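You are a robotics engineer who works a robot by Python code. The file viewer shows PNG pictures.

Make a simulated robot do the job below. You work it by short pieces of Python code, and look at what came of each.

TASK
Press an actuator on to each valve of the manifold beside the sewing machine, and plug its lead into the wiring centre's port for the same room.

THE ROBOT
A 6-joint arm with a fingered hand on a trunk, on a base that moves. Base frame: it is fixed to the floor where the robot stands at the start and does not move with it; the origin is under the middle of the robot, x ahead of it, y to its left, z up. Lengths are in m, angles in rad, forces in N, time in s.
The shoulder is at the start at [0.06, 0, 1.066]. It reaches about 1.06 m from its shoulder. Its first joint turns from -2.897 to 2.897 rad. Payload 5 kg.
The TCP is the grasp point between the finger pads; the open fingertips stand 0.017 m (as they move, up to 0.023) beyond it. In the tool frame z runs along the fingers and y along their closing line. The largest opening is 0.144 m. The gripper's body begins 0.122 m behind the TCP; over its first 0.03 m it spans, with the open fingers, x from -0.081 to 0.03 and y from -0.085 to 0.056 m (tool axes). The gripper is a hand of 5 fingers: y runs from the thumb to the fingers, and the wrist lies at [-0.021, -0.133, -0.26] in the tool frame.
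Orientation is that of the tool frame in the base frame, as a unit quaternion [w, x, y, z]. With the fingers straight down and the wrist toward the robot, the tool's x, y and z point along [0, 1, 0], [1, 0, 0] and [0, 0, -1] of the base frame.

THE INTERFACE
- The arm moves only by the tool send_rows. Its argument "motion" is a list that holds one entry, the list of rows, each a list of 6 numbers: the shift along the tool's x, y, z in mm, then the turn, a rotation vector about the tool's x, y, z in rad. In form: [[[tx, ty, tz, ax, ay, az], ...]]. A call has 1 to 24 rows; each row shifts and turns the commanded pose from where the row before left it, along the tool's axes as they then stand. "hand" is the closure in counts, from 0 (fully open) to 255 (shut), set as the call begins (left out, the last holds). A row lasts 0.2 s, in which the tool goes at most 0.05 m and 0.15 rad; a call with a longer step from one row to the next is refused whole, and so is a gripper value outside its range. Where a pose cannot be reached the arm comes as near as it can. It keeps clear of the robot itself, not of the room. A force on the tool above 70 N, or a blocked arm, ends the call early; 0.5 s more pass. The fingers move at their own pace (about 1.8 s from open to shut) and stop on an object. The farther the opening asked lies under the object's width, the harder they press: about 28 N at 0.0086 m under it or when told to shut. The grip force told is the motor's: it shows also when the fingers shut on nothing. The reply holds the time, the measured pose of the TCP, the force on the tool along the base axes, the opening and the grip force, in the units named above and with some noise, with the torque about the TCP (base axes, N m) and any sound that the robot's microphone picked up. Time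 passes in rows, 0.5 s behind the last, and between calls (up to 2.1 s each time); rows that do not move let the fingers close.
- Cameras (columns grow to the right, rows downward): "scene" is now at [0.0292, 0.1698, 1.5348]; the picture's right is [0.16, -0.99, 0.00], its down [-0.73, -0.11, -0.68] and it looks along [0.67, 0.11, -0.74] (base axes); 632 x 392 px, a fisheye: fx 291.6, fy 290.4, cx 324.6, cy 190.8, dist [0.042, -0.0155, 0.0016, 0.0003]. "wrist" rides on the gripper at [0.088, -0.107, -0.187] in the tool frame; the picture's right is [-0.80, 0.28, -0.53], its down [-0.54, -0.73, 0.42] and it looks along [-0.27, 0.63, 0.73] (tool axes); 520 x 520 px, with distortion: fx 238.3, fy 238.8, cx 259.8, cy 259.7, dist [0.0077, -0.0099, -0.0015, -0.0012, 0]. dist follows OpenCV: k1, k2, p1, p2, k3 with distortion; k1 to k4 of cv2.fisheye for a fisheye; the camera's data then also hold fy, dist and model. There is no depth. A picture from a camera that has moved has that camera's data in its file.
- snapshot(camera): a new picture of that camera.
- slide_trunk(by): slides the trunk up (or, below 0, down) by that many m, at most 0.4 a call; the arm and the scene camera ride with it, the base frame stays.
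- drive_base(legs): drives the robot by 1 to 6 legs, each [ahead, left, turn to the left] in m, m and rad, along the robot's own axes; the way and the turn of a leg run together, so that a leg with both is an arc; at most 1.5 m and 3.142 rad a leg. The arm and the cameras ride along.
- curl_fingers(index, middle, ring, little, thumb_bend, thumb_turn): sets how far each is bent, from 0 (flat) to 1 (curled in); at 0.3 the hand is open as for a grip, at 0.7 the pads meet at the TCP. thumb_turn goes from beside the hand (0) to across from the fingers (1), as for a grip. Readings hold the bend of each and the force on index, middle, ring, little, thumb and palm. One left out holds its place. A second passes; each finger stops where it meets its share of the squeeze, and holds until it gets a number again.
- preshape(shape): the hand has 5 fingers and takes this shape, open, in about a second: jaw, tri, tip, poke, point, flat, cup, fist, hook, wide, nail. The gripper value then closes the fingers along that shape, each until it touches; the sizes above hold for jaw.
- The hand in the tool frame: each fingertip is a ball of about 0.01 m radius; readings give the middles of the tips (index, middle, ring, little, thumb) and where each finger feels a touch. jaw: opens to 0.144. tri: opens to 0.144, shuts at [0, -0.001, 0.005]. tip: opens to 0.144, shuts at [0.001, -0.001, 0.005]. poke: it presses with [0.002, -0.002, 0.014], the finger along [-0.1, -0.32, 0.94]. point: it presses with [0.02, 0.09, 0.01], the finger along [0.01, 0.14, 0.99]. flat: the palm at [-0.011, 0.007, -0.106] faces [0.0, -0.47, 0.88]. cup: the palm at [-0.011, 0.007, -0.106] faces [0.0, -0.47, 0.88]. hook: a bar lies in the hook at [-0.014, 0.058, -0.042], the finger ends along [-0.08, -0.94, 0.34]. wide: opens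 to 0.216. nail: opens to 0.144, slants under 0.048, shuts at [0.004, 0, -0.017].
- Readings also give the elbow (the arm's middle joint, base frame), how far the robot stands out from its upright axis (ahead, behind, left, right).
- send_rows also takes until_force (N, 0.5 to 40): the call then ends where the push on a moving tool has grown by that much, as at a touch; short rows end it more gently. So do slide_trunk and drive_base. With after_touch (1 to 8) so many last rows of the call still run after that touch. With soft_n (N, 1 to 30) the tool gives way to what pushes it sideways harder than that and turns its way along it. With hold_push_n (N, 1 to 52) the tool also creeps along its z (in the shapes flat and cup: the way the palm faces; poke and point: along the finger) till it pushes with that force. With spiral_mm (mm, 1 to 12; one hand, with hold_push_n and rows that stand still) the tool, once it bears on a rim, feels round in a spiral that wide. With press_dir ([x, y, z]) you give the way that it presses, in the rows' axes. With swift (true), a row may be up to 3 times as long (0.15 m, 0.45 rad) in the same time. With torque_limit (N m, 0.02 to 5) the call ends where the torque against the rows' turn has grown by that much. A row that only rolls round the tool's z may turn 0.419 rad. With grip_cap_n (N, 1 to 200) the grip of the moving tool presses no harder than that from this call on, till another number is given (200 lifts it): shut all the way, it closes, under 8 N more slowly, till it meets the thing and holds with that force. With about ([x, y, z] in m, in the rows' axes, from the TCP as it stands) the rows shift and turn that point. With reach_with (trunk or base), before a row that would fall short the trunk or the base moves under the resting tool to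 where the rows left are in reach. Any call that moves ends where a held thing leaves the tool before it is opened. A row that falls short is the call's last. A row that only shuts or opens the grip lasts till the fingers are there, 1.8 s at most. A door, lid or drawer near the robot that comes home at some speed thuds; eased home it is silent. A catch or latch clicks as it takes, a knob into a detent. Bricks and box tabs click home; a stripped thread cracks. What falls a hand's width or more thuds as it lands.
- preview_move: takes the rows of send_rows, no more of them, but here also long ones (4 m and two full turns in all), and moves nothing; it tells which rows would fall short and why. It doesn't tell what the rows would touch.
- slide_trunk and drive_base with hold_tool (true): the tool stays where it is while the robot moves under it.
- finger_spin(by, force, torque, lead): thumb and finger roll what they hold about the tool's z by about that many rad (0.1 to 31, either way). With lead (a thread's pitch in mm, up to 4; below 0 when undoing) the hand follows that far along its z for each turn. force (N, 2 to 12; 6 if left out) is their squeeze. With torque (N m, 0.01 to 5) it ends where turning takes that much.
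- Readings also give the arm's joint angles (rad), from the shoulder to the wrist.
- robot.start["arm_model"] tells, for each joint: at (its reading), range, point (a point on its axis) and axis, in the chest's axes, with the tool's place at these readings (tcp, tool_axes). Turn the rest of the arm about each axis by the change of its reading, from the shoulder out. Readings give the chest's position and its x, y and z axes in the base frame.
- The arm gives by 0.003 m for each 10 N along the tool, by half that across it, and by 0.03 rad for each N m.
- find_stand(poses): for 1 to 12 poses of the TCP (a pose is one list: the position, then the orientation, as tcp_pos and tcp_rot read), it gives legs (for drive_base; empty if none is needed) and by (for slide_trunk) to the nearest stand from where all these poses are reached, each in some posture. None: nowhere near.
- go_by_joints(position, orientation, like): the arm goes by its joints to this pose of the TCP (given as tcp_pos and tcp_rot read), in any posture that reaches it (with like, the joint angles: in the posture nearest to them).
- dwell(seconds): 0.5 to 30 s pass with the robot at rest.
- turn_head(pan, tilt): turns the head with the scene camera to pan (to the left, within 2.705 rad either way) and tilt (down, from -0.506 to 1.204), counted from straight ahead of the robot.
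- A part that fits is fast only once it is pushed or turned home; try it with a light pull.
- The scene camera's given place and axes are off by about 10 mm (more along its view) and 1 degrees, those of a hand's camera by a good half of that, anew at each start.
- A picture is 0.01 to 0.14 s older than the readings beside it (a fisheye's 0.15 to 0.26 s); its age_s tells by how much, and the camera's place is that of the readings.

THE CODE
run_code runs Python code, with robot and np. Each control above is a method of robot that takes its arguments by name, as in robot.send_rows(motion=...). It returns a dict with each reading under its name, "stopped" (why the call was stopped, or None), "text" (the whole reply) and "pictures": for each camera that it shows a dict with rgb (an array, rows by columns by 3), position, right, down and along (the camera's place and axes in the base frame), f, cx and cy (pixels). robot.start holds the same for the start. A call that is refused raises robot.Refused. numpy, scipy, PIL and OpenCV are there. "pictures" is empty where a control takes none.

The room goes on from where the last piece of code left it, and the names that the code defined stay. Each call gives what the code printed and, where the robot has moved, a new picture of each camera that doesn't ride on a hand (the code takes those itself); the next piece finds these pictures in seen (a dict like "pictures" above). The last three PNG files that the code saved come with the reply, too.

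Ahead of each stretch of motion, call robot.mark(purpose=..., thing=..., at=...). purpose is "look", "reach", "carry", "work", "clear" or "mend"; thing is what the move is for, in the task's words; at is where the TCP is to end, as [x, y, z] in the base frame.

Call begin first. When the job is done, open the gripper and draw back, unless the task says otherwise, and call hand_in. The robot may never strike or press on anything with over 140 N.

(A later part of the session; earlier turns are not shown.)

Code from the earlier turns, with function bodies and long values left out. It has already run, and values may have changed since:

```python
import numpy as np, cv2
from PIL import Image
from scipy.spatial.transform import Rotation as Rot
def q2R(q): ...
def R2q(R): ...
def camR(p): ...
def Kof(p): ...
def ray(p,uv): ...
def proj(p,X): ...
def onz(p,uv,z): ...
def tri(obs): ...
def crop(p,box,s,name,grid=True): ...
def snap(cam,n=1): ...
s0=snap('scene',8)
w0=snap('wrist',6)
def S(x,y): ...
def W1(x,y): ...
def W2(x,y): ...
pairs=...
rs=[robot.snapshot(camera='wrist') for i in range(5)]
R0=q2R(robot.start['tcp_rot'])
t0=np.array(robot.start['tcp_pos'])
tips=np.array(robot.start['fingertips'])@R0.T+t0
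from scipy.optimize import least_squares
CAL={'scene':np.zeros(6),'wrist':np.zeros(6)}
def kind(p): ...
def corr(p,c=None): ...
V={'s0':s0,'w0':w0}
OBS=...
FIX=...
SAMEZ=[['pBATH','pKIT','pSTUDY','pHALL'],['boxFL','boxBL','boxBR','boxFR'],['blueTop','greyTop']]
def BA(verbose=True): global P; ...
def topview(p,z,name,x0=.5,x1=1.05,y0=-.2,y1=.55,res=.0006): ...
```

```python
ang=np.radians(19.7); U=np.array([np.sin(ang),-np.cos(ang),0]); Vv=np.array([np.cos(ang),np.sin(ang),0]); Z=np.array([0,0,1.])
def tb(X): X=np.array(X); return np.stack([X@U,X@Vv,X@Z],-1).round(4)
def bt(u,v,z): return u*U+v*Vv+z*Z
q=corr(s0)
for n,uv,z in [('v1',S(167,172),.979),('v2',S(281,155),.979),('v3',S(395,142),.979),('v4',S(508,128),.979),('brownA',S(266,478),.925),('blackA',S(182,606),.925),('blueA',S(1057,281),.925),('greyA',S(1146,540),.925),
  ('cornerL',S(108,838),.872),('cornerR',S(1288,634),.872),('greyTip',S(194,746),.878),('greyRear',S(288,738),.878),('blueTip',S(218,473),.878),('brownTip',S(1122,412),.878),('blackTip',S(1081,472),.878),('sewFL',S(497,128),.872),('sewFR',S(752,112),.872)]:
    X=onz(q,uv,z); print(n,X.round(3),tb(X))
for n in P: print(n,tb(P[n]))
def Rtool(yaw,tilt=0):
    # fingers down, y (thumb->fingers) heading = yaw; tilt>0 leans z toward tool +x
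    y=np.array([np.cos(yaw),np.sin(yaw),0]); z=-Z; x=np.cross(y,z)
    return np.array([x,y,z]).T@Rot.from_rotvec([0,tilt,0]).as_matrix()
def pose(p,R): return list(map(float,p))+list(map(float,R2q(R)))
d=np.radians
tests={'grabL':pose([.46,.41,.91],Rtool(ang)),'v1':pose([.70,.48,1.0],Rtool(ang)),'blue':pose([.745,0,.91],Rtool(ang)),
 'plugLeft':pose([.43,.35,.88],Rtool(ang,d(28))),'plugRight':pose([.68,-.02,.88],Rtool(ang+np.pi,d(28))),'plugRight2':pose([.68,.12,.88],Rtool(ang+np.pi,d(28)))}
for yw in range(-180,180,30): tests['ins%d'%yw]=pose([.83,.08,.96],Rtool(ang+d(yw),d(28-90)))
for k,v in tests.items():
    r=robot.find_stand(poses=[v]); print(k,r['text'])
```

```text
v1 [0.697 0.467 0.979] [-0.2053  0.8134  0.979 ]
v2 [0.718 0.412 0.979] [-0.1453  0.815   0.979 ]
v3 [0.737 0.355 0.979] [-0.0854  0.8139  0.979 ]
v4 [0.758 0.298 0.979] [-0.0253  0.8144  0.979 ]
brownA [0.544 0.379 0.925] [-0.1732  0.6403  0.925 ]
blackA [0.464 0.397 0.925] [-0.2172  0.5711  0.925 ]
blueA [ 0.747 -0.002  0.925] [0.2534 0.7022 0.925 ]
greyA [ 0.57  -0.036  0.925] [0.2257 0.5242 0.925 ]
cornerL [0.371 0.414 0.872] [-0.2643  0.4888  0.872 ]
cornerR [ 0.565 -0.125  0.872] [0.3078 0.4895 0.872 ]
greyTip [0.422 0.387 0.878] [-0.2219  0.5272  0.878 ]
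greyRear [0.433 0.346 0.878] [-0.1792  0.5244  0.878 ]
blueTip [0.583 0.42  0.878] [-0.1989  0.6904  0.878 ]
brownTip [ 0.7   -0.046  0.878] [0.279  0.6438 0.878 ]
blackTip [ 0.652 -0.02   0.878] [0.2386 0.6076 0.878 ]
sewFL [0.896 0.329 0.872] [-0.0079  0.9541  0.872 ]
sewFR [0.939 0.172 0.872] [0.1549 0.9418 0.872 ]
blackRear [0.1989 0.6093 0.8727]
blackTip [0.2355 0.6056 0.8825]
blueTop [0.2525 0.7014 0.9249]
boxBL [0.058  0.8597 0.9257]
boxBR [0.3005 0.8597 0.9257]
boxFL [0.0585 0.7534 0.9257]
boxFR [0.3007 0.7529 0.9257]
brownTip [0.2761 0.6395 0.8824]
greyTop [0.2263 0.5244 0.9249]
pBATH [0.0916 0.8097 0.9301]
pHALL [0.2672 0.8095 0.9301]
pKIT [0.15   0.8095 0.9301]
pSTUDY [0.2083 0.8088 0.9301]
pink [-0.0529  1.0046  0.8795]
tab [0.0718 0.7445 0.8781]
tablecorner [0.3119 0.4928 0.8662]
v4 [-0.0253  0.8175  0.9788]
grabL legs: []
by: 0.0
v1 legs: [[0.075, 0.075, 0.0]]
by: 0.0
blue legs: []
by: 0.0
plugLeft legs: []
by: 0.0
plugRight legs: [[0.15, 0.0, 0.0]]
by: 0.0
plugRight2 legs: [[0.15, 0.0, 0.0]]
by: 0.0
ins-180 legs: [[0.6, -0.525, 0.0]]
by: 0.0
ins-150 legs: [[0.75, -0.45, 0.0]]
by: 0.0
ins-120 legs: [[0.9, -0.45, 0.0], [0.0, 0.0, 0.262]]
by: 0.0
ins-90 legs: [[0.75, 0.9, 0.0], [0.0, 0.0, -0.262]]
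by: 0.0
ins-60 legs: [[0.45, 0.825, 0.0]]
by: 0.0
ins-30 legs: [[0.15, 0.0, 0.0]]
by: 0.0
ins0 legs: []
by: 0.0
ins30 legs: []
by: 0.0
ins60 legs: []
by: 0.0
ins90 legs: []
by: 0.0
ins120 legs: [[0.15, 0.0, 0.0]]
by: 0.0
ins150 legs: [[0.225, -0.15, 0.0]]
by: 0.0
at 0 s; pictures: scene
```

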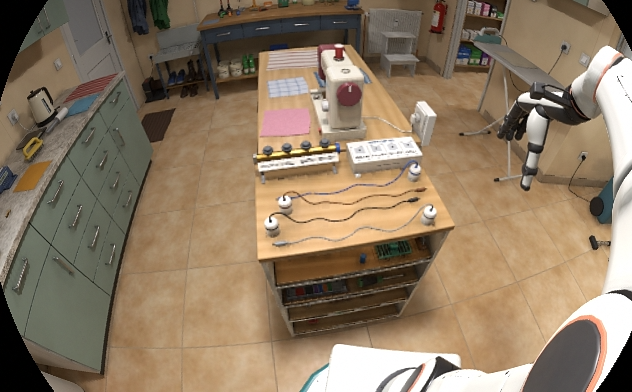

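```python
AM=robot.start['arm_model']
qa=np.array(AM['at']);PT=np.array(AM['point']);AX=np.array(AM['axis']);RG=np.array(AM['range'])
T0=np.array(AM['tcp']);RT0=np.array(AM['tool_axes']).T
ACT=[0,1,3,4,5,6]
def fk(q,chest=np.zeros(3),Rc=np.eye(3),full=False):
    R=np.eye(3);t=np.zeros(3);pts=[];axs=[]
    for i in range(7):
        pts.append(R@PT[i]+t);axs.append(R@AX[i])
        if i==2: continue
        Ri=Rot.from_rotvec(AX[i]/np.linalg.norm(AX[i])*(q[i]-qa[i])).as_matrix()
        t=R@(PT[i]-Ri@PT[i])+t; R=R@Ri
    p=Rc@(R@T0+t)+chest; RR=Rc@R@RT0
    if full: return p,RR,np.array(pts)@Rc.T+chest,np.array(axs)@Rc.T
    return p,RR
def ik(p,R,q0,chest,Rc=np.eye(3),it=60):
    q=np.array(q0,float)
    for k in range(it):
        pp,RR,pts,axs=fk(q,chest,Rc,True)
        e=np.r_[p-pp,0.3*Rot.from_matrix(R@RR.T).as_rotvec()]
        if np.linalg.norm(e)<2e-4: break
        J=np.array([np.r_[np.cross(axs[i],pp-pts[i]),0.3*axs[i]] for i in ACT]).T
        dq=J.T@np.linalg.solve(J@J.T+1e-4*np.eye(6),e); dq*=min(1,.3/np.abs(dq).max())
        q[ACT]+=dq; q=np.clip(q,RG[:,0],RG[:,1])
    return q,np.linalg.norm(e)
def slerp(Ra,Rb,s): return Ra@Rot.from_rotvec(s*Rot.from_matrix(Ra.T@Rb).as_rotvec()).as_matrix()
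def follow(q,poses,chest,Rc=np.eye(3),n=12,show=True):
    p0,R0_=fk(q,chest,Rc)
    for name,p,R in poses:
        worst=0;jump=0
        for s in np.linspace(0,1,n+1)[1:]:
            q2,e=ik(p0+(p-p0)*s,slerp(R0_,R,s),q,chest,Rc); worst=max(worst,e); jump=max(jump,np.abs(q2-q).max()); q=q2
        pts=fk(q,chest,Rc,True)[2]
        if show: print('%-10s'%name,q[ACT].round(2),'err %.4f jump %.2f'%(worst,jump),'elb',tb(pts[3]).round(2),'wr',tb(pts[5]).round(2))
        p0,R0_=p,R
    return q
for chest in [bt(0.0,.11,1.065),bt(0.08,.11,1.0)]:
    print(chest)
    q=follow(qa,[('black',bt(-.217,.571,.91),Rtool(ang)),('v1',bt(-.205,.815,1.06),Rtool(ang)),('blue',bt(.253,.70,.91),Rtool(ang)),('greyA',bt(.226,.524,.91),Rtool(ang)),
     ('plugL',bt(-.2,.525,.88),Rtool(ang,d(28))),('mid',bt(-.05,.7,1.05),Rtool(ang+d(30),d(-20))),('ins',bt(.09,.81,.96),Rtool(ang+d(75),d(-62))),
     ('up',bt(.15,.7,1.1),Rtool(ang+d(90),d(0))),('plugR',bt(.25,.62,.88),Rtool(ang+d(179),d(28))),('mid',bt(.2,.7,1.05),Rtool(ang+d(120),d(-20))),('ins',bt(.26,.81,.96),Rtool(ang+d(80),d(-62))),
     ('up',bt(.15,.7,1.1),Rtool(ang+d(0),d(0))),('up',bt(.15,.7,1.1),Rtool(ang+d(-90),d(0))),('plugR',bt(.25,.62,.88),Rtool(ang+d(-179),d(28)))],chest)
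```

```text
[0.10356176 0.03708048 1.065     ]
black      [-1.01 -0.05  2.37 -1.1   0.55  1.32] err 0.0000 jump 0.26 elb [0.01 0.18 1.42] wr [-0.2   0.44  1.17]
v1         [-0.72  0.32  1.51 -0.56  0.85  0.34] err 0.0000 jump 0.10 elb [-0.03  0.3   1.39] wr [-0.18  0.68  1.32]
blue       [ 0.22  0.26  1.98  0.68  0.53 -1.36] err 0.0000 jump 0.21 elb [0.09 0.28 1.4 ] wr [0.27 0.57 1.17]
greyA      [ 0.45 -0.13  2.45  0.8   0.63 -1.73] err 0.0000 jump 0.04 elb [0.01 0.16 1.42] wr [0.25 0.39 1.17]
plugL      [-0.68 -0.22  2.57  2.3   0.26 -1.87] err 0.1531 jump 0.41 elb [0.03 0.13 1.42] wr [-0.07  0.43  1.16]
mid        [-0.51 -0.12  2.08 -0.23  0.54 -0.54] err 0.0854 jump 0.50 elb [0.02 0.16 1.42] wr [-0.04  0.55  1.3 ]
ins        [-0.02  0.24  2.17  1.71  0.88 -3.  ] err 0.2726 jump 0.67 elb [0.06 0.28 1.4 ] wr [0.15 0.57 1.12]
up         [ 0.1   0.49  1.17 -0.18  2.19 -2.75] err 0.2025 jump 0.22 elb [0.11 0.35 1.36] wr [0.28 0.72 1.36]
plugR      [-0.2   0.65  1.59 -1.08  1.9  -3.  ] err 0.1748 jump 0.15 elb [0.06 0.41 1.32] wr [0.1  0.75 1.1 ]
mid        [ 0.19  0.56  1.2  -0.26  2.29 -3.  ] err 0.2194 jump 0.11 elb [0.13 0.36 1.34] wr [0.34 0.71 1.31]
ins        [ 0.33  0.46  1.85  1.17  1.23 -3.  ] err 0.2505 jump 0.13 elb [0.14 0.32 1.37] wr [0.34 0.57 1.12]
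up         [ 0.02 -0.05  1.87  0.09  0.86 -0.76] err 0.2039 jump 0.36 elb [0.03 0.19 1.42] wr [0.17 0.57 1.36]
up         [-0.35  0.18  1.59 -1.17  1.69  1.19] err 0.0001 jump 0.27 elb [0.02 0.27 1.41] wr [0.02 0.68 1.36]
plugR      [-0.2   0.65  1.59 -1.09  1.88  2.72] err 0.0000 jump 0.15 elb [0.06 0.41 1.32] wr [0.11 0.75 1.1 ]
[ 0.13052938 -0.03823717  1.        ]
black      [-1.17 -0.02  2.15 -0.98  0.81  1.14] err 0.0000 jump 0.24 elb [0.08 0.19 1.35] wr [-0.2   0.44  1.17]
v1         [-0.85  0.41  1.23 -0.67  1.11  0.33] err 0.0000 jump 0.11 elb [0.01 0.32 1.31] wr [-0.18  0.68  1.32]
blue       [ 0.07  0.08  2.04  0.4   0.56 -0.97] err 0.0000 jump 0.19 elb [0.13 0.23 1.35] wr [0.27 0.57 1.17]
greyA      [ 0.24 -0.42  2.51  0.46  0.68 -1.21] err 0.0000 jump 0.05 elb [0.04 0.08 1.34] wr [0.25 0.39 1.17]
plugL      [-0.96 -0.25  2.57 -0.98  0.06  1.72] err 0.0699 jump 0.98 elb [0.13 0.13 1.35] wr [-0.06  0.39  1.1 ]
mid        [-0.7  -0.11  1.9  -0.48  0.76 -0.32] err 0.0002 jump 0.81 elb [0.1  0.17 1.36] wr [-0.04  0.55  1.3 ]
ins        [-0.21  0.08  2.2   1.8   0.68 -3.  ] err 0.2187 jump 0.85 elb [0.11 0.23 1.35] wr [0.16 0.57 1.11]
up         [-0.03  0.41  1.14 -0.17  2.23 -2.61] err 0.1302 jump 0.28 elb [0.16 0.33 1.31] wr [0.28 0.72 1.36]
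plugR      [-0.34  0.54  1.59 -1.11  2.12 -3.  ] err 0.1897 jump 0.17 elb [0.1  0.38 1.28] wr [0.1  0.75 1.1 ]
mid        [ 0.08  0.43  1.24 -0.21  2.31 -3.  ] err 0.2151 jump 0.12 elb [0.18 0.33 1.31] wr [0.35 0.71 1.31]
ins        [ 0.2   0.25  1.98  1.23  1.12 -3.  ] err 0.2087 jump 0.15 elb [0.17 0.27 1.33] wr [0.35 0.57 1.11]
up         [-0.17 -0.12  1.78 -0.12  1.   -0.5 ] err 0.1552 jump 0.39 elb [0.1  0.16 1.36] wr [0.17 0.57 1.36]
up         [-0.51  0.2   1.42 -1.3   2.    1.07] err 0.0000 jump 0.23 elb [0.08 0.27 1.34] wr [0.02 0.68 1.36]
plugR      [-0.33  0.54  1.59 -1.12  2.1   2.65] err 0.0000 jump 0.14 elb [0.1  0.38 1.28] wr [0.11 0.75 1.1 ]
at 0 s; pictures: none, as the robot has not moved
```

```python
def allik(p,R,chest):
    sols=[]
    for q5 in(-2,-.7,.7,2):
        for q6 in(-1,1):
            for q7 in(-2,0,2):
                q,e=ik(p,R,[-np.arctan2(p[1]-chest[1],p[0]-chest[0]-.06),.2,0,1.9,q5,q6,q7],chest,it=40)
                if e<1e-3 and not any(np.abs(q-s).max()<.05 for s in sols): sols.append(q)
    return sols
chest=bt(0.0,.09,1.1)
for tilt in(-62,45):
  for yw in range(-150,151,30):
    print('ins',tilt,yw,[s[ACT].round(2).tolist() for s in allik(bt(.18,.81,.96),Rtool(ang+d(yw),d(tilt)),chest)])
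for nm,p,yw,tl in[('L+',bt(-.2,.56,.88),0,28),('L+',bt(-.2,.68,.88),0,28),('L-',bt(-.2,.56,.88),180,-45),('R+',bt(.22,.62,.88),180,28),('R-',bt(.22,.62,.88),0,-45),('near+',bt(0,.56,.88),90,28),('far+',bt(0,.66,.88),-90,28)]:
    print(nm,[s[ACT].round(2).tolist() for s in allik(p,Rtool(ang+d(yw),d(tl)),chest)])
```

```text
ins -62 -150 []
ins -62 -120 []
ins -62 -90 []
ins -62 -60 []
ins -62 -30 [[-0.49, 0.89, 1.25, 2.35, -1.59, -1.83], [-0.49, 0.89, 1.25, -1.73, 1.59, 0.37]]
ins -62 0 [[-0.46, 0.58, 1.81, 1.69, -1.04, -1.79], [-0.46, 0.58, 1.81, -2.01, 1.04, 0.79]]
ins -62 30 [[-0.26, 0.39, 2.13, 0.61, -0.7, -1.35]]
ins -62 60 [[0.04, 0.39, 2.14, -0.66, -0.83, -0.55], [0.04, 0.39, 2.14, 2.05, 0.83, 2.16]]
ins -62 90 [[0.24, 0.58, 1.82, -1.28, -1.3, -0.08], [0.24, 0.58, 1.82, 1.13, 1.3, 2.33]]
ins -62 120 [[0.28, 0.89, 1.26, -1.42, -1.92, 0.29], [0.28, 0.89, 1.26, 0.48, 1.92, 2.19]]
ins -62 150 []
ins 45 -150 [[-0.46, 0.91, 1.15, -1.49, 1.95, 2.59]]
ins 45 -120 [[-0.44, 0.59, 1.71, 2.33, -1.29, 0.41], [-0.44, 0.59, 1.71, -1.53, 1.29, 2.83]]
ins 45 -90 [[-0.29, 0.38, 2.05, 1.61, -0.71, 0.31]]
ins 45 -60 [[-0.02, 0.35, 2.1, -0.02, -0.32, 1.19]]
ins 45 -30 [[0.19, 0.5, 1.86, -1.35, -0.71, 2.24], [0.19, 0.5, 1.86, 1.43, 0.71, -1.27]]
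ins 45 0 [[0.25, 0.78, 1.37, -1.64, -1.28, 2.55], [0.25, 0.78, 1.37, 0.78, 1.28, -1.31]]
ins 45 30 [[0.21, 1.28, 0.47, -1.51, -2.07, 3.0], [0.21, 1.28, 0.47, 0.23, 2.07, -1.54]]
ins 45 60 []
ins 45 90 []
ins 45 120 []
ins 45 150 []
L+ []
L+ [[-0.54, 0.33, 2.23, -0.88, -0.36, 1.5], [-0.54, 0.33, 2.23, 2.08, 0.36, -1.82]]
L- [[-0.44, 0.65, 1.76, -1.89, -1.84, 0.08], [-0.44, 0.65, 1.76, 0.09, 1.84, 2.06]]
R+ [[-0.25, 0.75, 1.51, -1.05, 1.88, 2.78]]
R- [[-0.25, 0.26, 2.43, 1.18, -0.77, -1.28], [-0.25, 0.26, 2.43, -2.36, 0.77, 1.46]]
near+ [[-0.14, 0.65, 1.69, -2.07, -1.71, 1.8], [-0.14, 0.65, 1.69, 0.02, 1.71, -2.39]]
far+ [[-0.73, 0.32, 2.25, -1.45, 1.0, 2.81], [-0.73, 0.32, 2.25, 2.22, -1.0, 0.2]]
at 0 s; pictures: none, as the robot has not moved
```

```python
ST={'r':robot.start}
def cur():
    r=ST['r']; return np.array(r['tcp_pos']),q2R(r['tcp_rot'])
def chestpose():
    r=ST['r']; return np.array(r['chest position']),np.array(r['chest axes']).T
def show(r):
    ST['r']=r; p,R=cur()
    print('t',r['t'],'stopped:',r['stopped'],'| tb',tb(p),'F',r['wrist_force'],'T',r['torque'],'w',r['width'],'gf',r['finger_force'],r['finger forces'],'q',r['joint angles'])
    known=('t:','tcp_','wrist_force','torque:','width','finger_force','shape','bend','finger forces','fingertips','joint angles','elbow','trunk travel','robot x','stands out','chest','head pan')
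    for l in r['text'].split('\n'):
        if not l.startswith(known): print('   >',l)
    return r
def path(wps,start=None,vmax=.042,wmax=.125,blend=.04,ease=True):
    # smooth path through (p,R) waypoints, corners rounded; returns list of poses, one a row
    p0,R0_=start if start is not None else cur()
    ps=[p0];qs=[Rot.from_matrix(R0_).as_quat()]
    a,Ra=p0,R0_
    for p,R in wps:
        L=max(np.linalg.norm(p-a),Rot.from_matrix(Ra.T@R).magnitude()*vmax/wmax,1e-6); n=max(2,int(L/.001))
        for s in np.linspace(0,1,n+1)[1:]:
            ps.append(a+(p-a)*s); qq=Rot.from_matrix(slerp(Ra,R,s)).as_quat(); qs.append(qq*np.sign(qq@qs[-1]))
        a,Ra=p,R
    A=np.c_[np.array(ps),np.array(qs)]
    k=int(blend/.001)
    if len(wps)>1 and k>0:
        from scipy.ndimage import uniform_filter1d
        B=np.r_[np.repeat(A[:1],k,0),A,np.repeat(A[-1:],k,0)]; A=uniform_filter1d(B,k,axis=0,mode='nearest')
    Rs=Rot.from_quat(A[:,3:])
    ds=np.maximum(np.linalg.norm(np.diff(A[:,:3],axis=0),axis=1)/vmax,(Rs[:-1].inv()*Rs[1:]).magnitude()/wmax)
    S_=np.r_[0,np.cumsum(ds+1e-9)];tot=S_[-1]
    n=1
    while True:
        w=np.minimum(1,np.minimum((np.arange(n)+1)/2.5,(n-np.arange(n))/2.5)) if ease else np.ones(n)
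        if w.sum()>=tot: break
        n+=1
    out=[]
    for s in np.cumsum(w)/w.sum()*tot:
        v=np.array([np.interp(s,S_,A[:,j]) for j in range(7)]); out.append((v[:3],Rot.from_quat(v[3:]).as_matrix()))
    return out
def rows_of(poses,start=None):
    a,Ra=start if start is not None else cur(); rows=[]
    for p,R in poses:
        rows.append([float(x) for x in np.r_[Ra.T@(p-a)*1000,Rot.from_matrix(Ra.T@R).as_rotvec()]]); a,Ra=p,R
    return rows
def check(poses,q=None,verbose=True):
    q=np.array(ST['r']['joint angles']) if q is None else q; c,Rc=chestpose(); worst=0;jump=0
    for p,R in poses:
        q2,e=ik(p,R,q,c,Rc); worst=max(worst,e);jump=max(jump,np.abs(q2-q).max());q=q2
    if verbose: print('rows',len(poses),'ik err %.4f jump %.2f'%(worst,jump),q.round(2))
    return q
def go(wps,hand=None,vmax=.042,wmax=.125,blend=.04,ease=True,**kw):
    poses=path(wps,vmax=vmax,wmax=wmax,blend=blend,ease=ease); rows=rows_of(poses)
    if hand is not None: kw['hand']=int(hand)
    for i in range(0,len(rows),24):
        r=show(robot.send_rows(motion=[rows[i:i+24]],**kw))
        if r['stopped']: break
    p,R=cur(); print('   err mm',((p-wps[-1][0])*1000).round(1),'rad',Rot.from_matrix(R@wps[-1][1].T).as_rotvec().round(3))
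    return r
def mark(purpose,thing,at): robot.mark(purpose=purpose,thing=thing,at=[round(float(x),4) for x in at])
def RT(yaw,tilt=0): return Rtool(ang+d(yaw),d(tilt))
for n,a,b in [('stripFR',(338.3,161),W1(300,472)),('sewTopFL',S(494,78),W1(441,145)),('sewTopFR',S(760,48),W1(955,392)),('wheel',(349.5,93.5),(116.5,42.5))]:
    X,e=tri([(corr(s0),a),(corr(w0),b)]); print(n,tb(X),e)
chest=chestpose()[0]
q=follow(qa,[('blue',bt(.253,.70,.905),RT(-45)),('up',bt(.15,.70,1.05),RT(-20)),('v2',bt(-.145,.815,1.05),RT(45)),('v1',bt(-.205,.815,1.06),RT(0)),('v4',bt(-.025,.815,1.06),RT(-20)),('grey',bt(.226,.524,.905),RT(-30)),
   ('up',bt(.15,.6,1.0),RT(-90)),('plugR',bt(.25,.62,.88),RT(-179,28))],chest)
ps=path([(bt(.245,.67,1.05),RT(-30))]); check(ps)
print(robot.preview_move(motion=[rows_of([(bt(.253,.70,.905),RT(-45)),(bt(.15,.70,1.05),RT(-20)),(bt(-.145,.815,1.05),RT(45)),(bt(-.205,.815,1.06),RT(0)),(bt(-.025,.815,1.06),RT(-20))])])['text'])
```

```text
stripFR [0.0122 0.7724 0.9252] [array([-0.1, -0.4]), array([0. , 0.7])]
sewTopFL [-0.0111  0.9427  0.919 ] [array([0. , 0.1]), array([ 0. , -0.1])]
sewTopFR [0.1538 0.9357 0.9256] [array([0. , 0.1]), array([ 0. , -0.2])]
wheel [0.0781 0.9168 1.0849] [array([-0., -0.]), array([-0. ,  0.1])]
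blue       [-0.06  0.47  1.7  -0.82  0.56  0.88] err 0.0000 jump 0.17 elb [0.07 0.24 1.36] wr [0.17 0.59 1.17]
up         [-0.14  0.23  1.65 -0.34  0.72  0.05] err 0.0000 jump 0.07 elb [0.04 0.17 1.4 ] wr [0.12 0.57 1.31]
v2         [-0.42  0.75  0.88  0.13  1.22 -1.19] err 0.0001 jump 0.14 elb [-0.    0.33  1.3 ] wr [-0.04  0.74  1.31]
v1         [-0.66  0.65  1.02 -0.52  1.01  0.15] err 0.0000 jump 0.12 elb [-0.06  0.29  1.32] wr [-0.18  0.68  1.32]
v4         [-0.45  0.55  1.18 -0.63  1.    0.36] err 0.0002 jump 0.02 elb [-0.    0.27  1.35] wr [-0.05  0.68  1.32]
grey       [ 0.09  0.03  2.29 -0.36  0.21  0.32] err 0.0002 jump 0.15 elb [0.04 0.1  1.42] wr [0.18 0.4  1.17]
up         [-0.35  0.27  1.73 -1.11  1.47  1.42] err 0.0001 jump 0.37 elb [0.02 0.19 1.4 ] wr [0.02 0.58 1.26]
plugR      [-0.22  0.96  1.05 -1.27  2.21  2.45] err 0.0000 jump 0.12 elb [0.06 0.37 1.24] wr [0.11 0.75 1.1 ]
rows 9 ik err 0.0000 jump 0.14 [ 0.01  0.23  0.    1.66 -0.37  0.72  0.1 ]
every row is in reach
fingertips at the last pose, as now bent (base frame): [[0.841, 0.307, 1.055], [0.842, 0.282, 1.054], [0.842, 0.259, 1.06], [0.839, 0.237, 1.086], [0.677, 0.299, 1.057]]
at 0 s; pictures: scene
```

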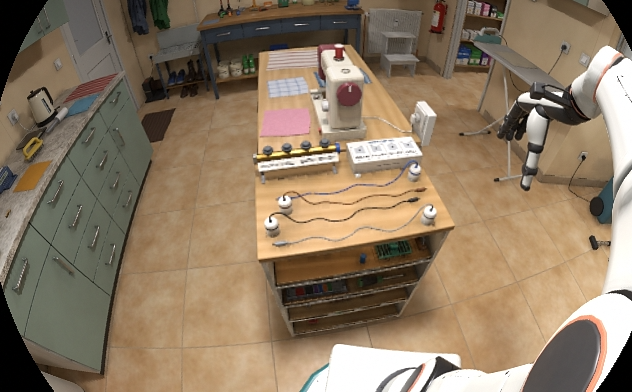

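```python
tgt=bt(.245,.675,1.05)
mark('reach','actuator with the blue lead',bt(.253,.70,.905))
r=show(robot.preshape(shape='tri')); print(r['fingertips'],r['bend'])
r=go([(tgt,RT(-25))],hand=130); print(r['fingertips'],r['bend'])
w1=snap('wrist',4); s1=snap('scene',4)
crop(w1,(0,0,520,520),2,'w.png'); crop(s1,(340,40,520,220),5,'a.png')
```

```text
t 0.9 stopped: None | tb [0.3204 0.4318 1.192 ] F [-0.8, 0.7, -0.3] T [-0.03, 0.01, 0.02] w 0.1419 gf 0.0 [0.1, 0.1, 0.1, 0.0, 0.1, 0.1] q [0.501, -0.234, 0.0, 1.819, 0.028, 1.175, -0.929]
[[0.0117, 0.0809, 0.0052], [-0.0133, 0.0821, 0.0059], [-0.036, -0.0103, -0.0751], [-0.052, -0.0142, -0.0791], [0.0003, -0.0829, 0.004]] [0.31, 0.3, 0.94, 0.92, 0.31, 0.97]
t 3.9 stopped: None | tb [0.2438 0.6773 1.0486] F [0.3, 0.2, -0.3] T [-0.01, -0.03, 0.01] w 0.0707 gf 0.0 [0.0, 0.1, 0.0, 0.0, 0.1, 0.0] q [0.024, 0.239, 0.0, 1.651, -0.244, 0.703, -0.077]
   > joints allow a turn about the tool's z of: [1.92, -1.92]
   err mm [ 1.7  1.9 -1.4] rad [ 0.003 -0.003  0.003]
[[0.0124, 0.0446, 0.0061], [-0.0128, 0.0459, 0.0042], [-0.0354, -0.0096, -0.0789], [-0.0529, -0.0123, -0.0878], [0.0001, -0.0475, 0.0046]] [0.5, 0.5, 0.95, 0.96, 0.5, 1.0]
at 4 s; pictures: scene, w.png, a.png
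```

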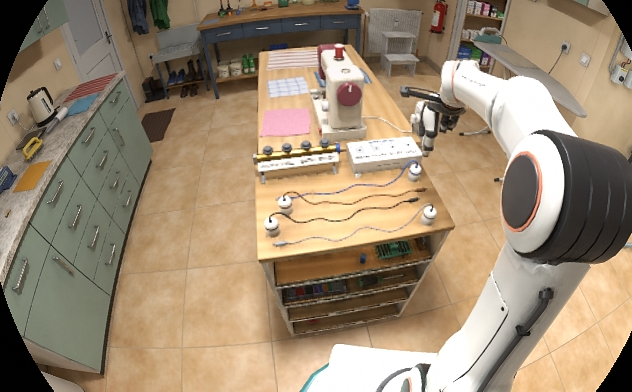

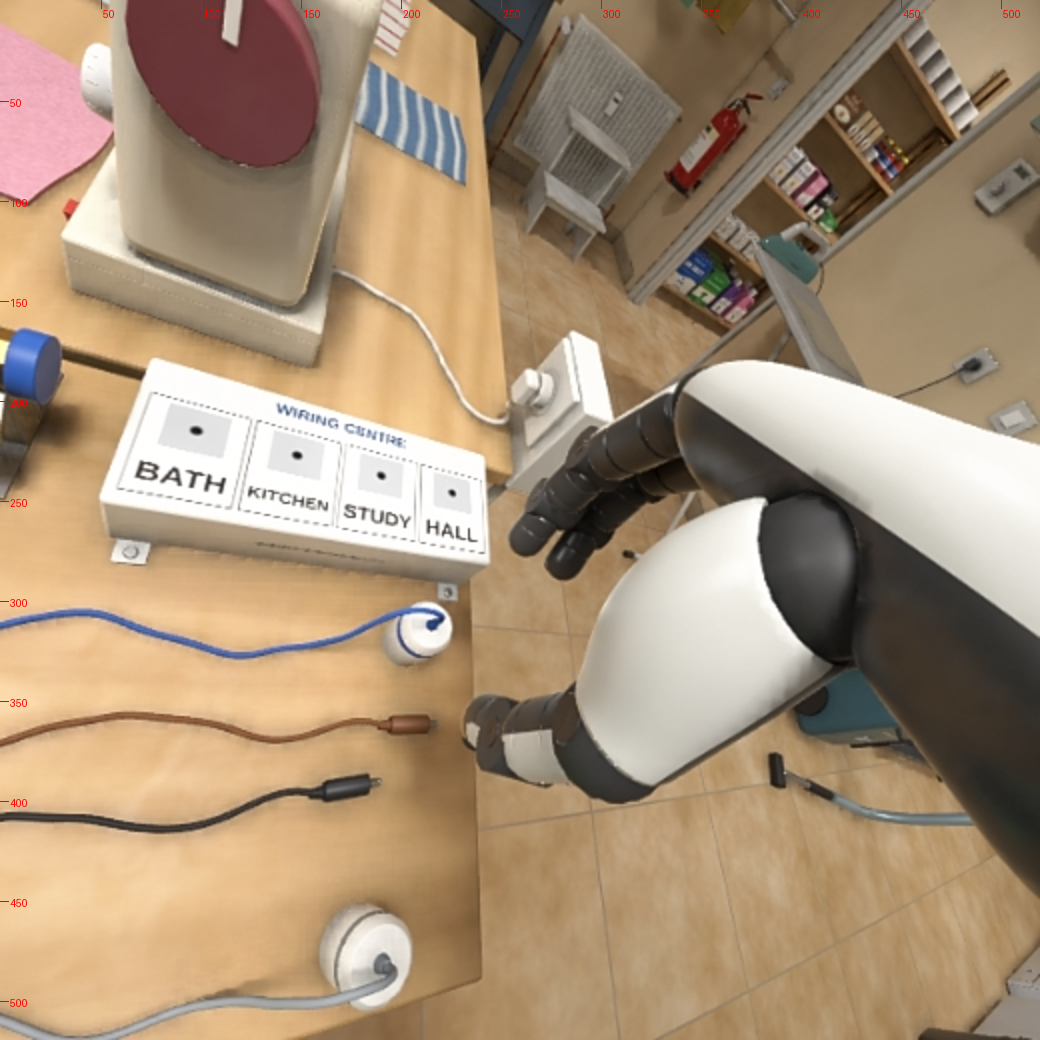

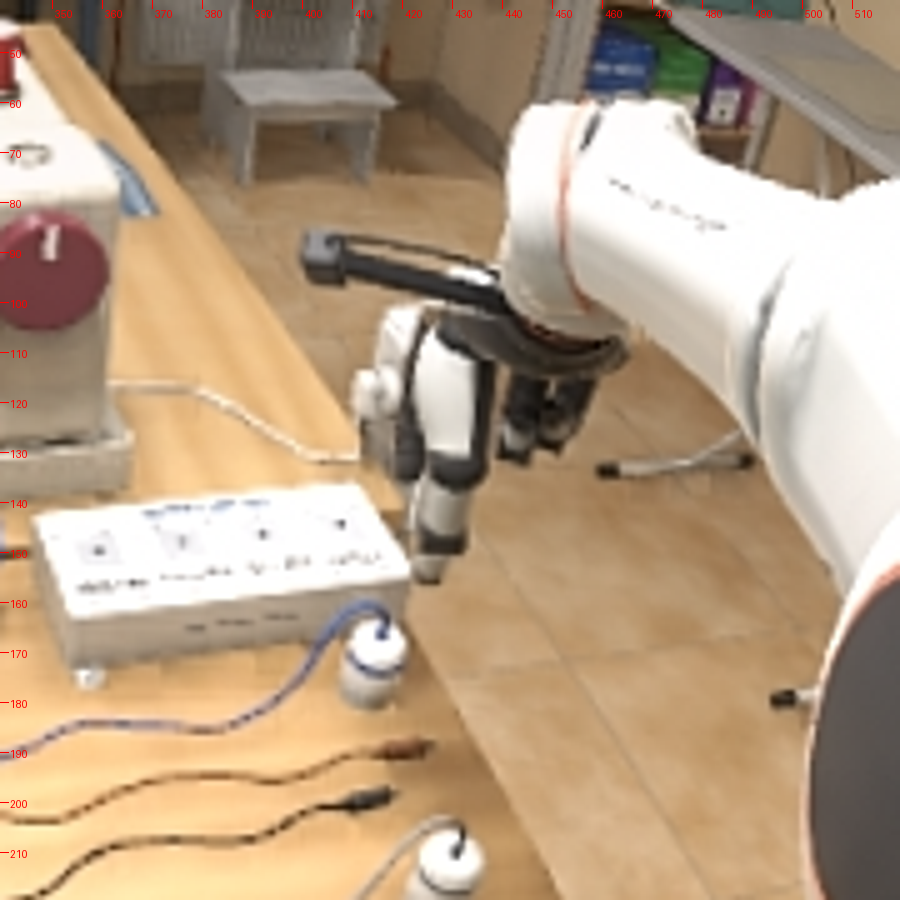

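```python
def blob(p,uv,rad=4,dark=True):
    g=p['rgb'].astype(float).mean(2); c=np.array(uv,float)
    for i in range(3):
        ys,xs=np.mgrid[int(c[1])-rad-2:int(c[1])+rad+3,int(c[0])-rad-2:int(c[0])+rad+3]
        m=(xs-c[0])**2+(ys-c[1])**2<=rad**2; v=g[ys,xs]; bg=np.percentile(v[m],75 if dark else 25)
        w=np.clip((bg-v) if dark else (v-bg),0,None)*m; w=np.clip(w-.2*w.max(),0,None)
        c=np.array([(w*xs).sum(),(w*ys).sum()])/w.sum()
    return c
for n,uv in zip(['pBATH','pKIT','pSTUDY','pHALL'],[(98,215),(148,227),(190,237.5),(226,246)]):
    print(n,blob(w1,uv,6).round(2),proj(corr(w1),P[n]).round(1))
crop(w1,(150,250,260,410),7,'w.png'); crop(w1,(20,160,260,300),5.5,'w2.png'); crop(w1,(140,430,260,520),8,'a.png')
```

```text
pBATH [ 97.72 214.87] [ 98.  217.6]
pKIT [148.14 227.22] [148.9 229.8]
pSTUDY [190.22 237.4 ] [191.3 240.2]
pHALL [225.66 246.02] [227.5 248.3]
at 4 s; pictures: w.png, w2.png, a.png
```

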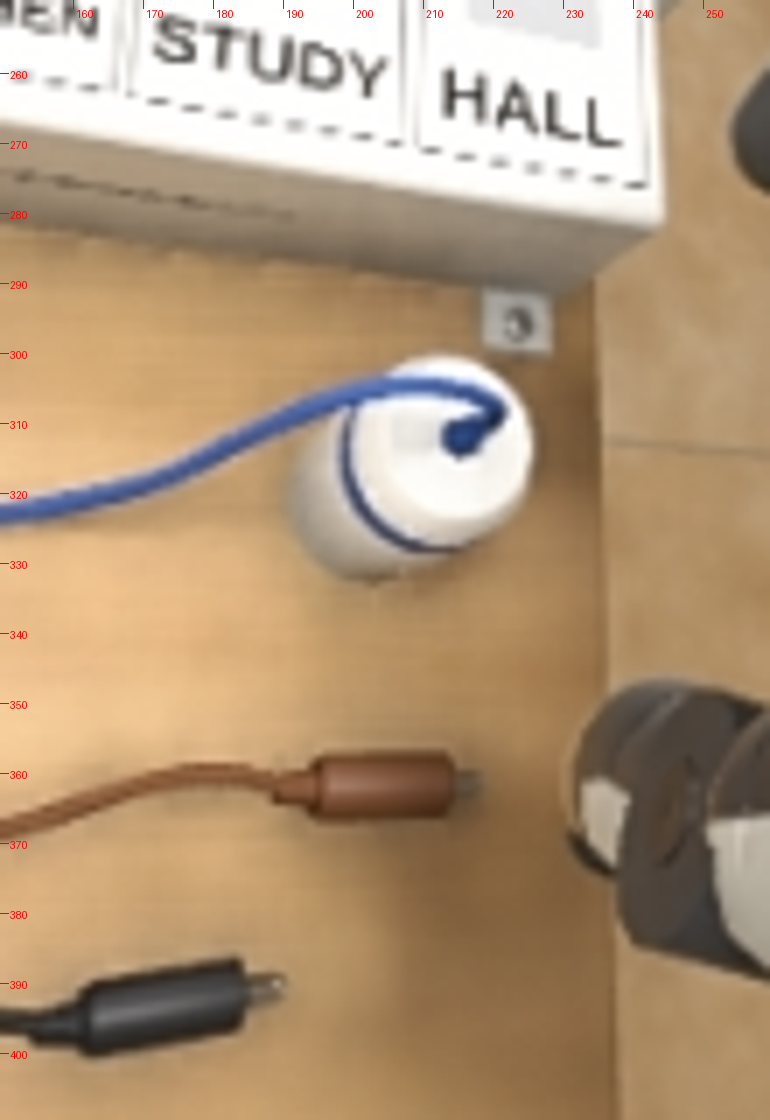

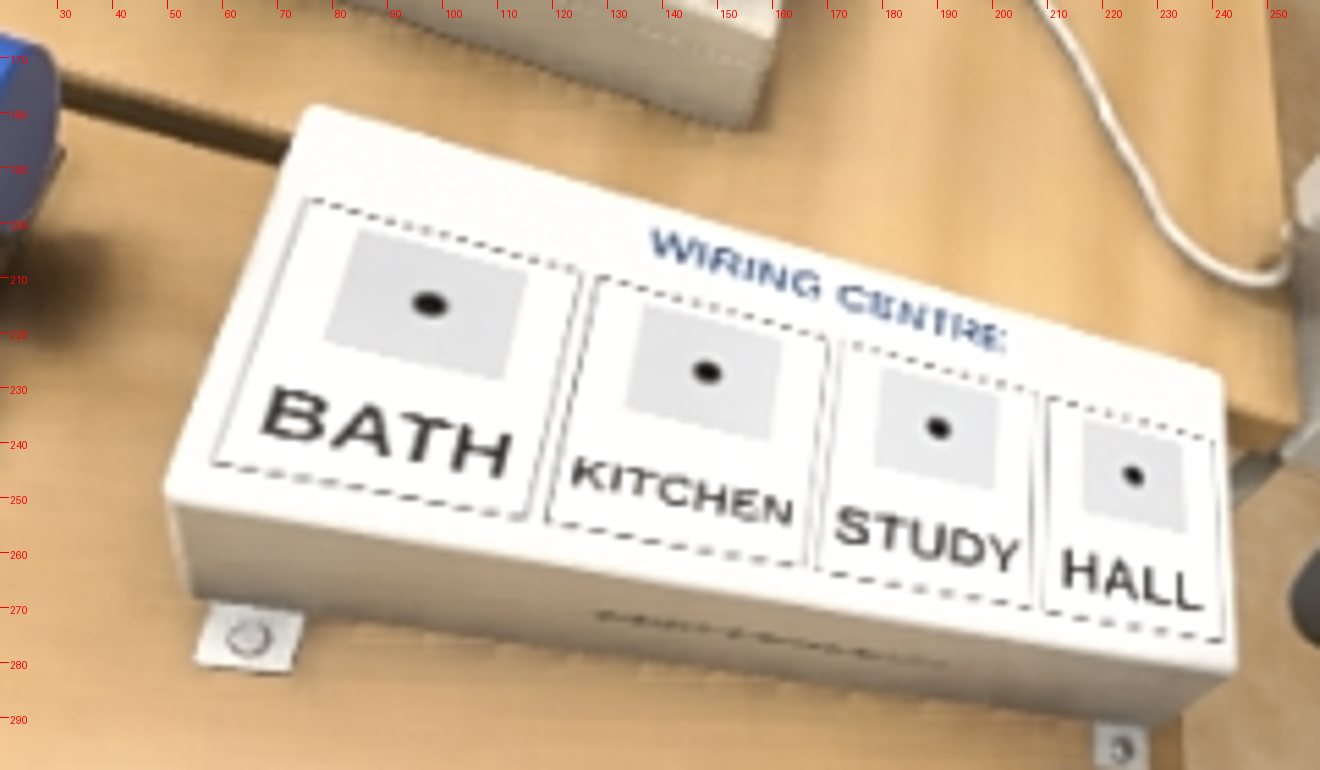

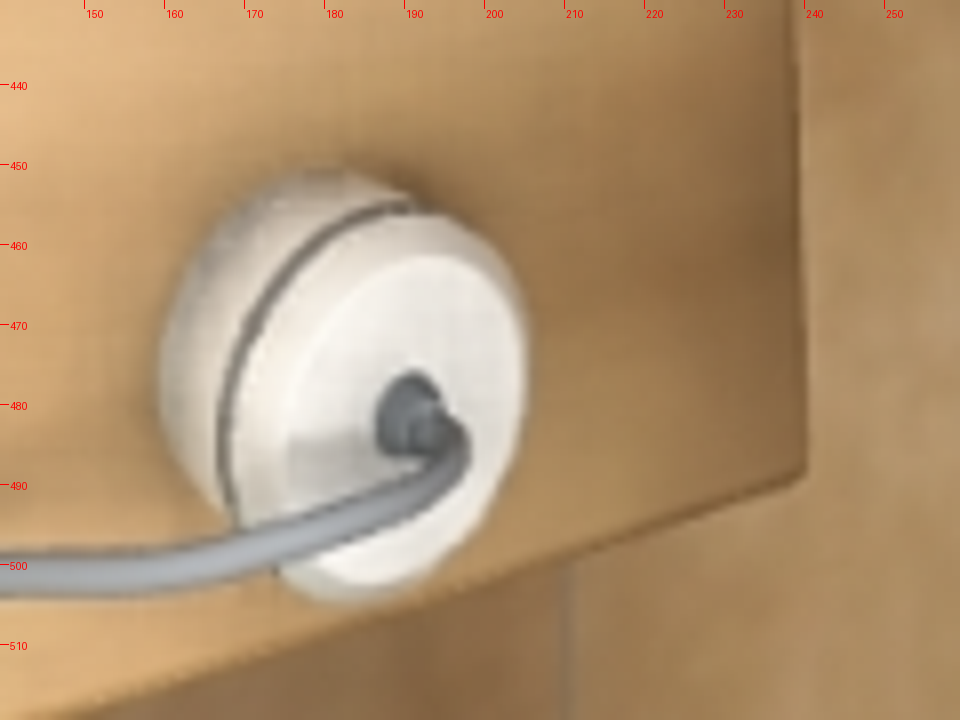

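```python
def C(box,s): return lambda x,y:(box[0]+x/s-.5,box[1]+y/s-.5)
V['w1']=w1
for n,uv in zip(['pBATH','pKIT','pSTUDY','pHALL'],[(98,215),(148,227),(190,237.5),(226,246)]):
    OBS.append((n,'w1',tuple(blob(w1,uv,6)),.25))
OBS=[(o[0],o[1],tuple(blob(w0,o[2],4)),.3) if o[1]=='w0' and o[0] in SAMEZ[0] else o for o in OBS]
a=C((150,250),7);b=C((20,160),5.5);c=C((140,430),8)
OBS+=[('blueTop','w1',a(459,438),.7),('greyTop','w1',c(406,417),.9),('brownTip','w1',a(481,783),.9),('blackTip','w1',a(285,986),.9),('tablecorner','w1',c(806,470),.9),
 ('tab','w1',b(249,638),.5),('tabR','w1',a(517,323),.5),('tabR','w0',W2(859,206),.6),('boxFL','w1',b(164,492),1),('boxBL','w1',b(311,101),1),('boxBR','w1',b(1223,374),1),('boxFR','w1',b(1238,668),1),('pink','w1',(14,101.5),1)]
SAMEZ+=[['tab','tabR'],['brownTip','blackTip']]
R1=q2R(ST['r']['tcp_rot']);tp=np.array(ST['r']['fingertips'])@R1.T+ST['r']['tcp_pos']
print(proj(corr(w1),tp))
BA()
for n in P: print(n,tb(P[n]))
def circle(c,r,ax=Z,n=48):
    ax=ax/np.linalg.norm(ax); e1=np.cross(ax,[.3,.9,.1]);e1/=np.linalg.norm(e1);e2=np.cross(ax,e1);t=np.linspace(0,2*np.pi,n)
    return c+r*(np.outer(np.cos(t),e1)+np.outer(np.sin(t),e2))
def overlay(p,box,s,curves,name,pts=()):
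    from PIL import ImageDraw
    crop(p,box,s,name); im=Image.open(name); dr=ImageDraw.Draw(im); q=corr(p)
    for cv in curves:
        uv=(proj(q,cv).reshape(-1,2)-box[:2]+.5)*s; dr.line([tuple(x) for x in uv],fill=(0,255,0),width=1)
    for X in pts:
        x,y=(proj(q,X)-box[:2]+.5)*s; dr.line([x-6,y,x+6,y],fill=(255,0,255));dr.line([x,y-6,x,y+6],fill=(255,0,255))
    im.save(name)
```

```text
[[260.78209561 266.61385214]
 [280.36656351 277.44153668]
 [356.03730108 311.14405766]
 [383.54140696 323.23501595]
 [242.042597   356.06945147]]
cost 6.495726081454069 160
{'scene': array([-0.0036, -0.006 , -0.0086,  0.0007, -0.0143, -0.0013]), 'wrist': array([-0.0022,  0.0032,  0.0045, -0.0002,  0.0017, -0.0004])} [0.0054 0.0045 0.005  0.0049 0.0058 0.0056 0.0015 0.0015 0.0053 0.0042
 0.0042 0.0045]
blackRear [0.6469 0.0187 0.8625] [5.2 3.1 7.3]
blackTip [ 0.6575 -0.0179  0.8701] [3.9 2.9 4.4]
blueTop [ 7.535e-01 -7.000e-04  9.151e-01] [3.9 2.7 4. ]
boxBL [0.8409 0.2408 0.9146] [4.7 3.3 4.7]
boxBR [0.924  0.0068 0.9146] [5.2 3.  4.7]
boxFL [0.7387 0.204  0.9146] [4.2 3.1 4.7]
boxFR [ 0.8225 -0.0297  0.9146] [4.6 2.9 4.7]
brownTip [ 0.7042 -0.0447  0.87  ] [4.  2.9 4.4]
greyTop [ 0.5754 -0.0369  0.915 ] [3.7 2.8 4. ]
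pBATH [0.8038 0.1909 0.919 ] [4.1 2.9 4.2]
pHALL [0.8638 0.0221 0.919 ] [4.1 2.7 4.2]
pKIT [0.8238 0.1345 0.919 ] [4.1 2.7 4.2]
pSTUDY [0.8438 0.0782 0.919 ] [4.1 2.7 4.2]
pink [0.9434 0.3985 0.8664] [7.5 5.8 7.4]
tab [0.7341 0.1878 0.8664] [4.1 3.1 4.8]
tabR [ 0.8079 -0.0189  0.8664] [4.3 2.9 4.8]
tablecorner [ 0.5712 -0.1288  0.8622] [3.8 3.1 4.5]
v4 [0.7704 0.3057 0.9697] [6.  4.4 6.1]
[]
blackRear [0.2005 0.6153 0.8625]
blackTip [0.2385 0.613  0.8701]
blueTop [0.2546 0.7092 0.9151]
boxBL [0.0568 0.8729 0.9146]
boxBR [0.3051 0.8722 0.9146]
boxFL [0.057  0.7642 0.9146]
boxFR [0.3052 0.7644 0.9146]
brownTip [0.2794 0.6479 0.87  ]
greyTop [0.2287 0.5293 0.915 ]
pBATH [0.0912 0.8212 0.919 ]
pHALL [0.2704 0.8207 0.919 ]
pKIT [0.151  0.8209 0.919 ]
pSTUDY [0.2108 0.8208 0.919 ]
pink [-0.0571  1.0225  0.8664]
tab [0.0707 0.7544 0.8664]
tabR [0.2902 0.7542 0.8664]
tablecorner [0.3138 0.4943 0.8622]
v4 [-0.0281  0.8283  0.9697]
at 4 s; pictures: none, as the robot has not moved
```

```python
ZT=.8635
def actmodel(c,z0=ZT,R=.020,H=.048):
    c=np.array([c[0],c[1],0.]); return [circle(c+Z*z0,R),circle(c+Z*(z0+H-.012),R),circle(c+Z*(z0+H),R-.003)]
overlay(w1,(180,290,240,345),14,actmodel(P['blueTop']),'w.png',[P['blueTop']])
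overlay(w1,(150,440,220,515),11,actmodel(P['greyTop']),'w2.png',[P['greyTop']])
overlay(w0,(110,200,185,315),8,actmodel(P['greyTop'])+actmodel(P['blueTop']),'a.png')
```

```text
at 4 s; pictures: w.png, w2.png, a.png
```

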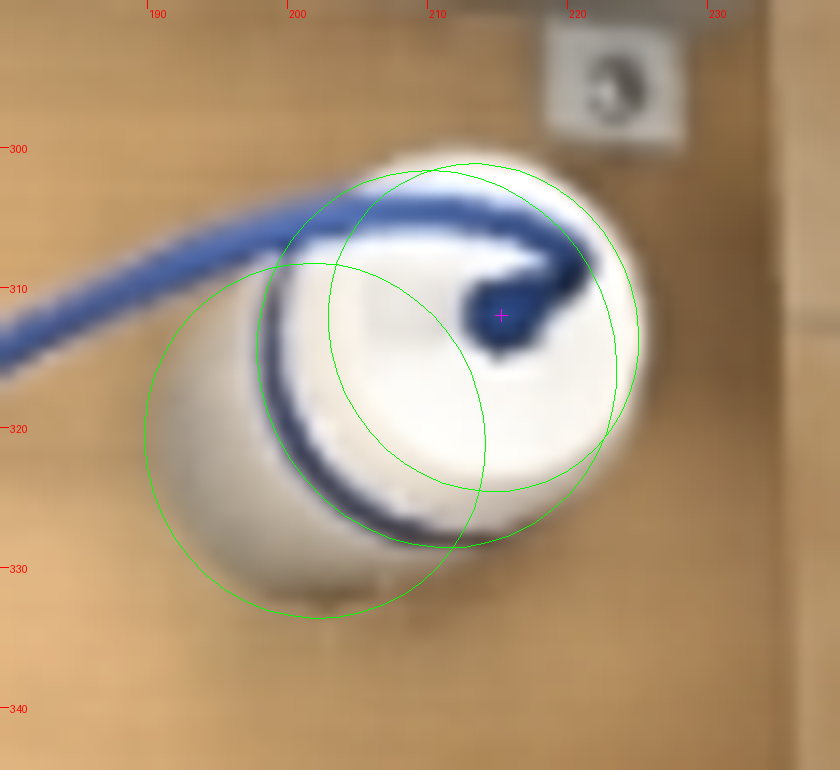

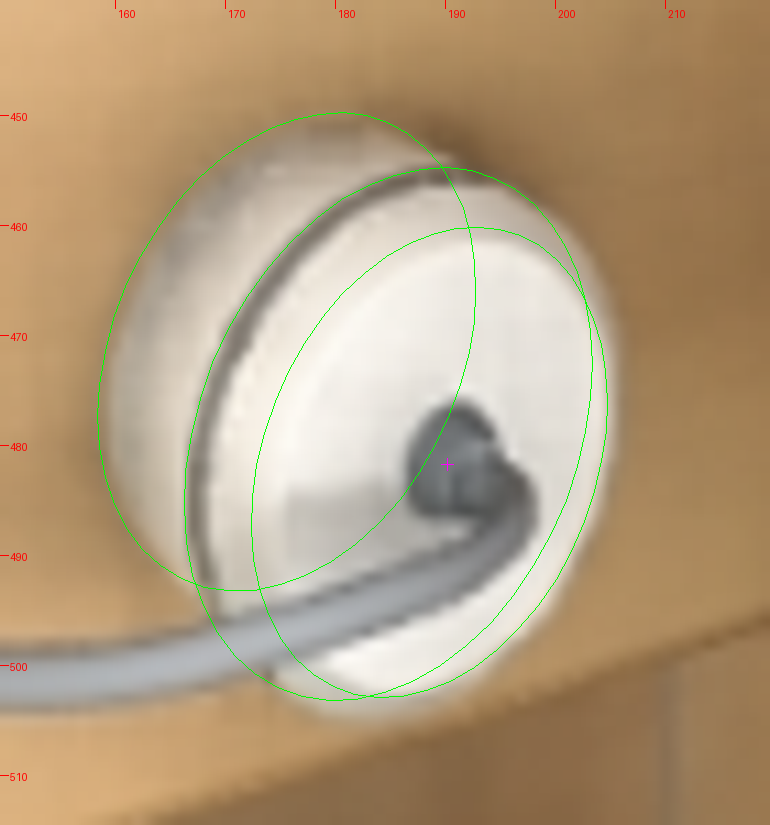

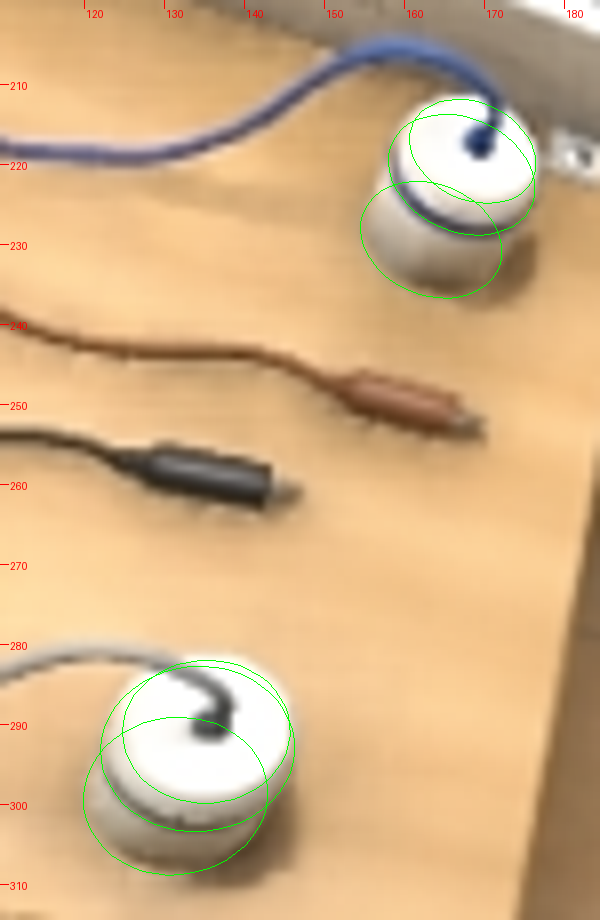

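```python
A=P['blueTop'].copy()
r=go([(np.r_[A[:2],.955],RT(-55))],hand=152); print(r['fingertips'])
w2=snap('wrist',4)
overlay(w2,(0,0,520,520),2,actmodel(A),'w.png',[P[n] for n in SAMEZ[0]]); overlay(w2,(170,250,300,380),7,actmodel(A),'w2.png',[A])
```

```text
t 5.4 stopped: None | tb [0.2568 0.7093 0.9557] F [0.4, 0.2, -1.5] T [-0.03, 0.05, -0.02] w 0.0592 gf 0.0 [0.0, 0.1, 0.0, 0.0, 0.1, 0.1] q [-0.098, 0.452, 0.0, 1.581, -0.867, 0.817, 0.923]
   > joints allow a turn about the tool's z of: [1.396, -0.349]
   err mm [ 0.9 -2.   0.7] rad [0.003 0.004 0.001]
[[0.013, 0.0389, 0.0062], [-0.0124, 0.0389, 0.0051], [-0.0345, -0.0105, -0.0779], [-0.0507, -0.013, -0.0887], [0.0001, -0.0404, 0.0028]]
at 5 s; pictures: scene, w.png, w2.png
```

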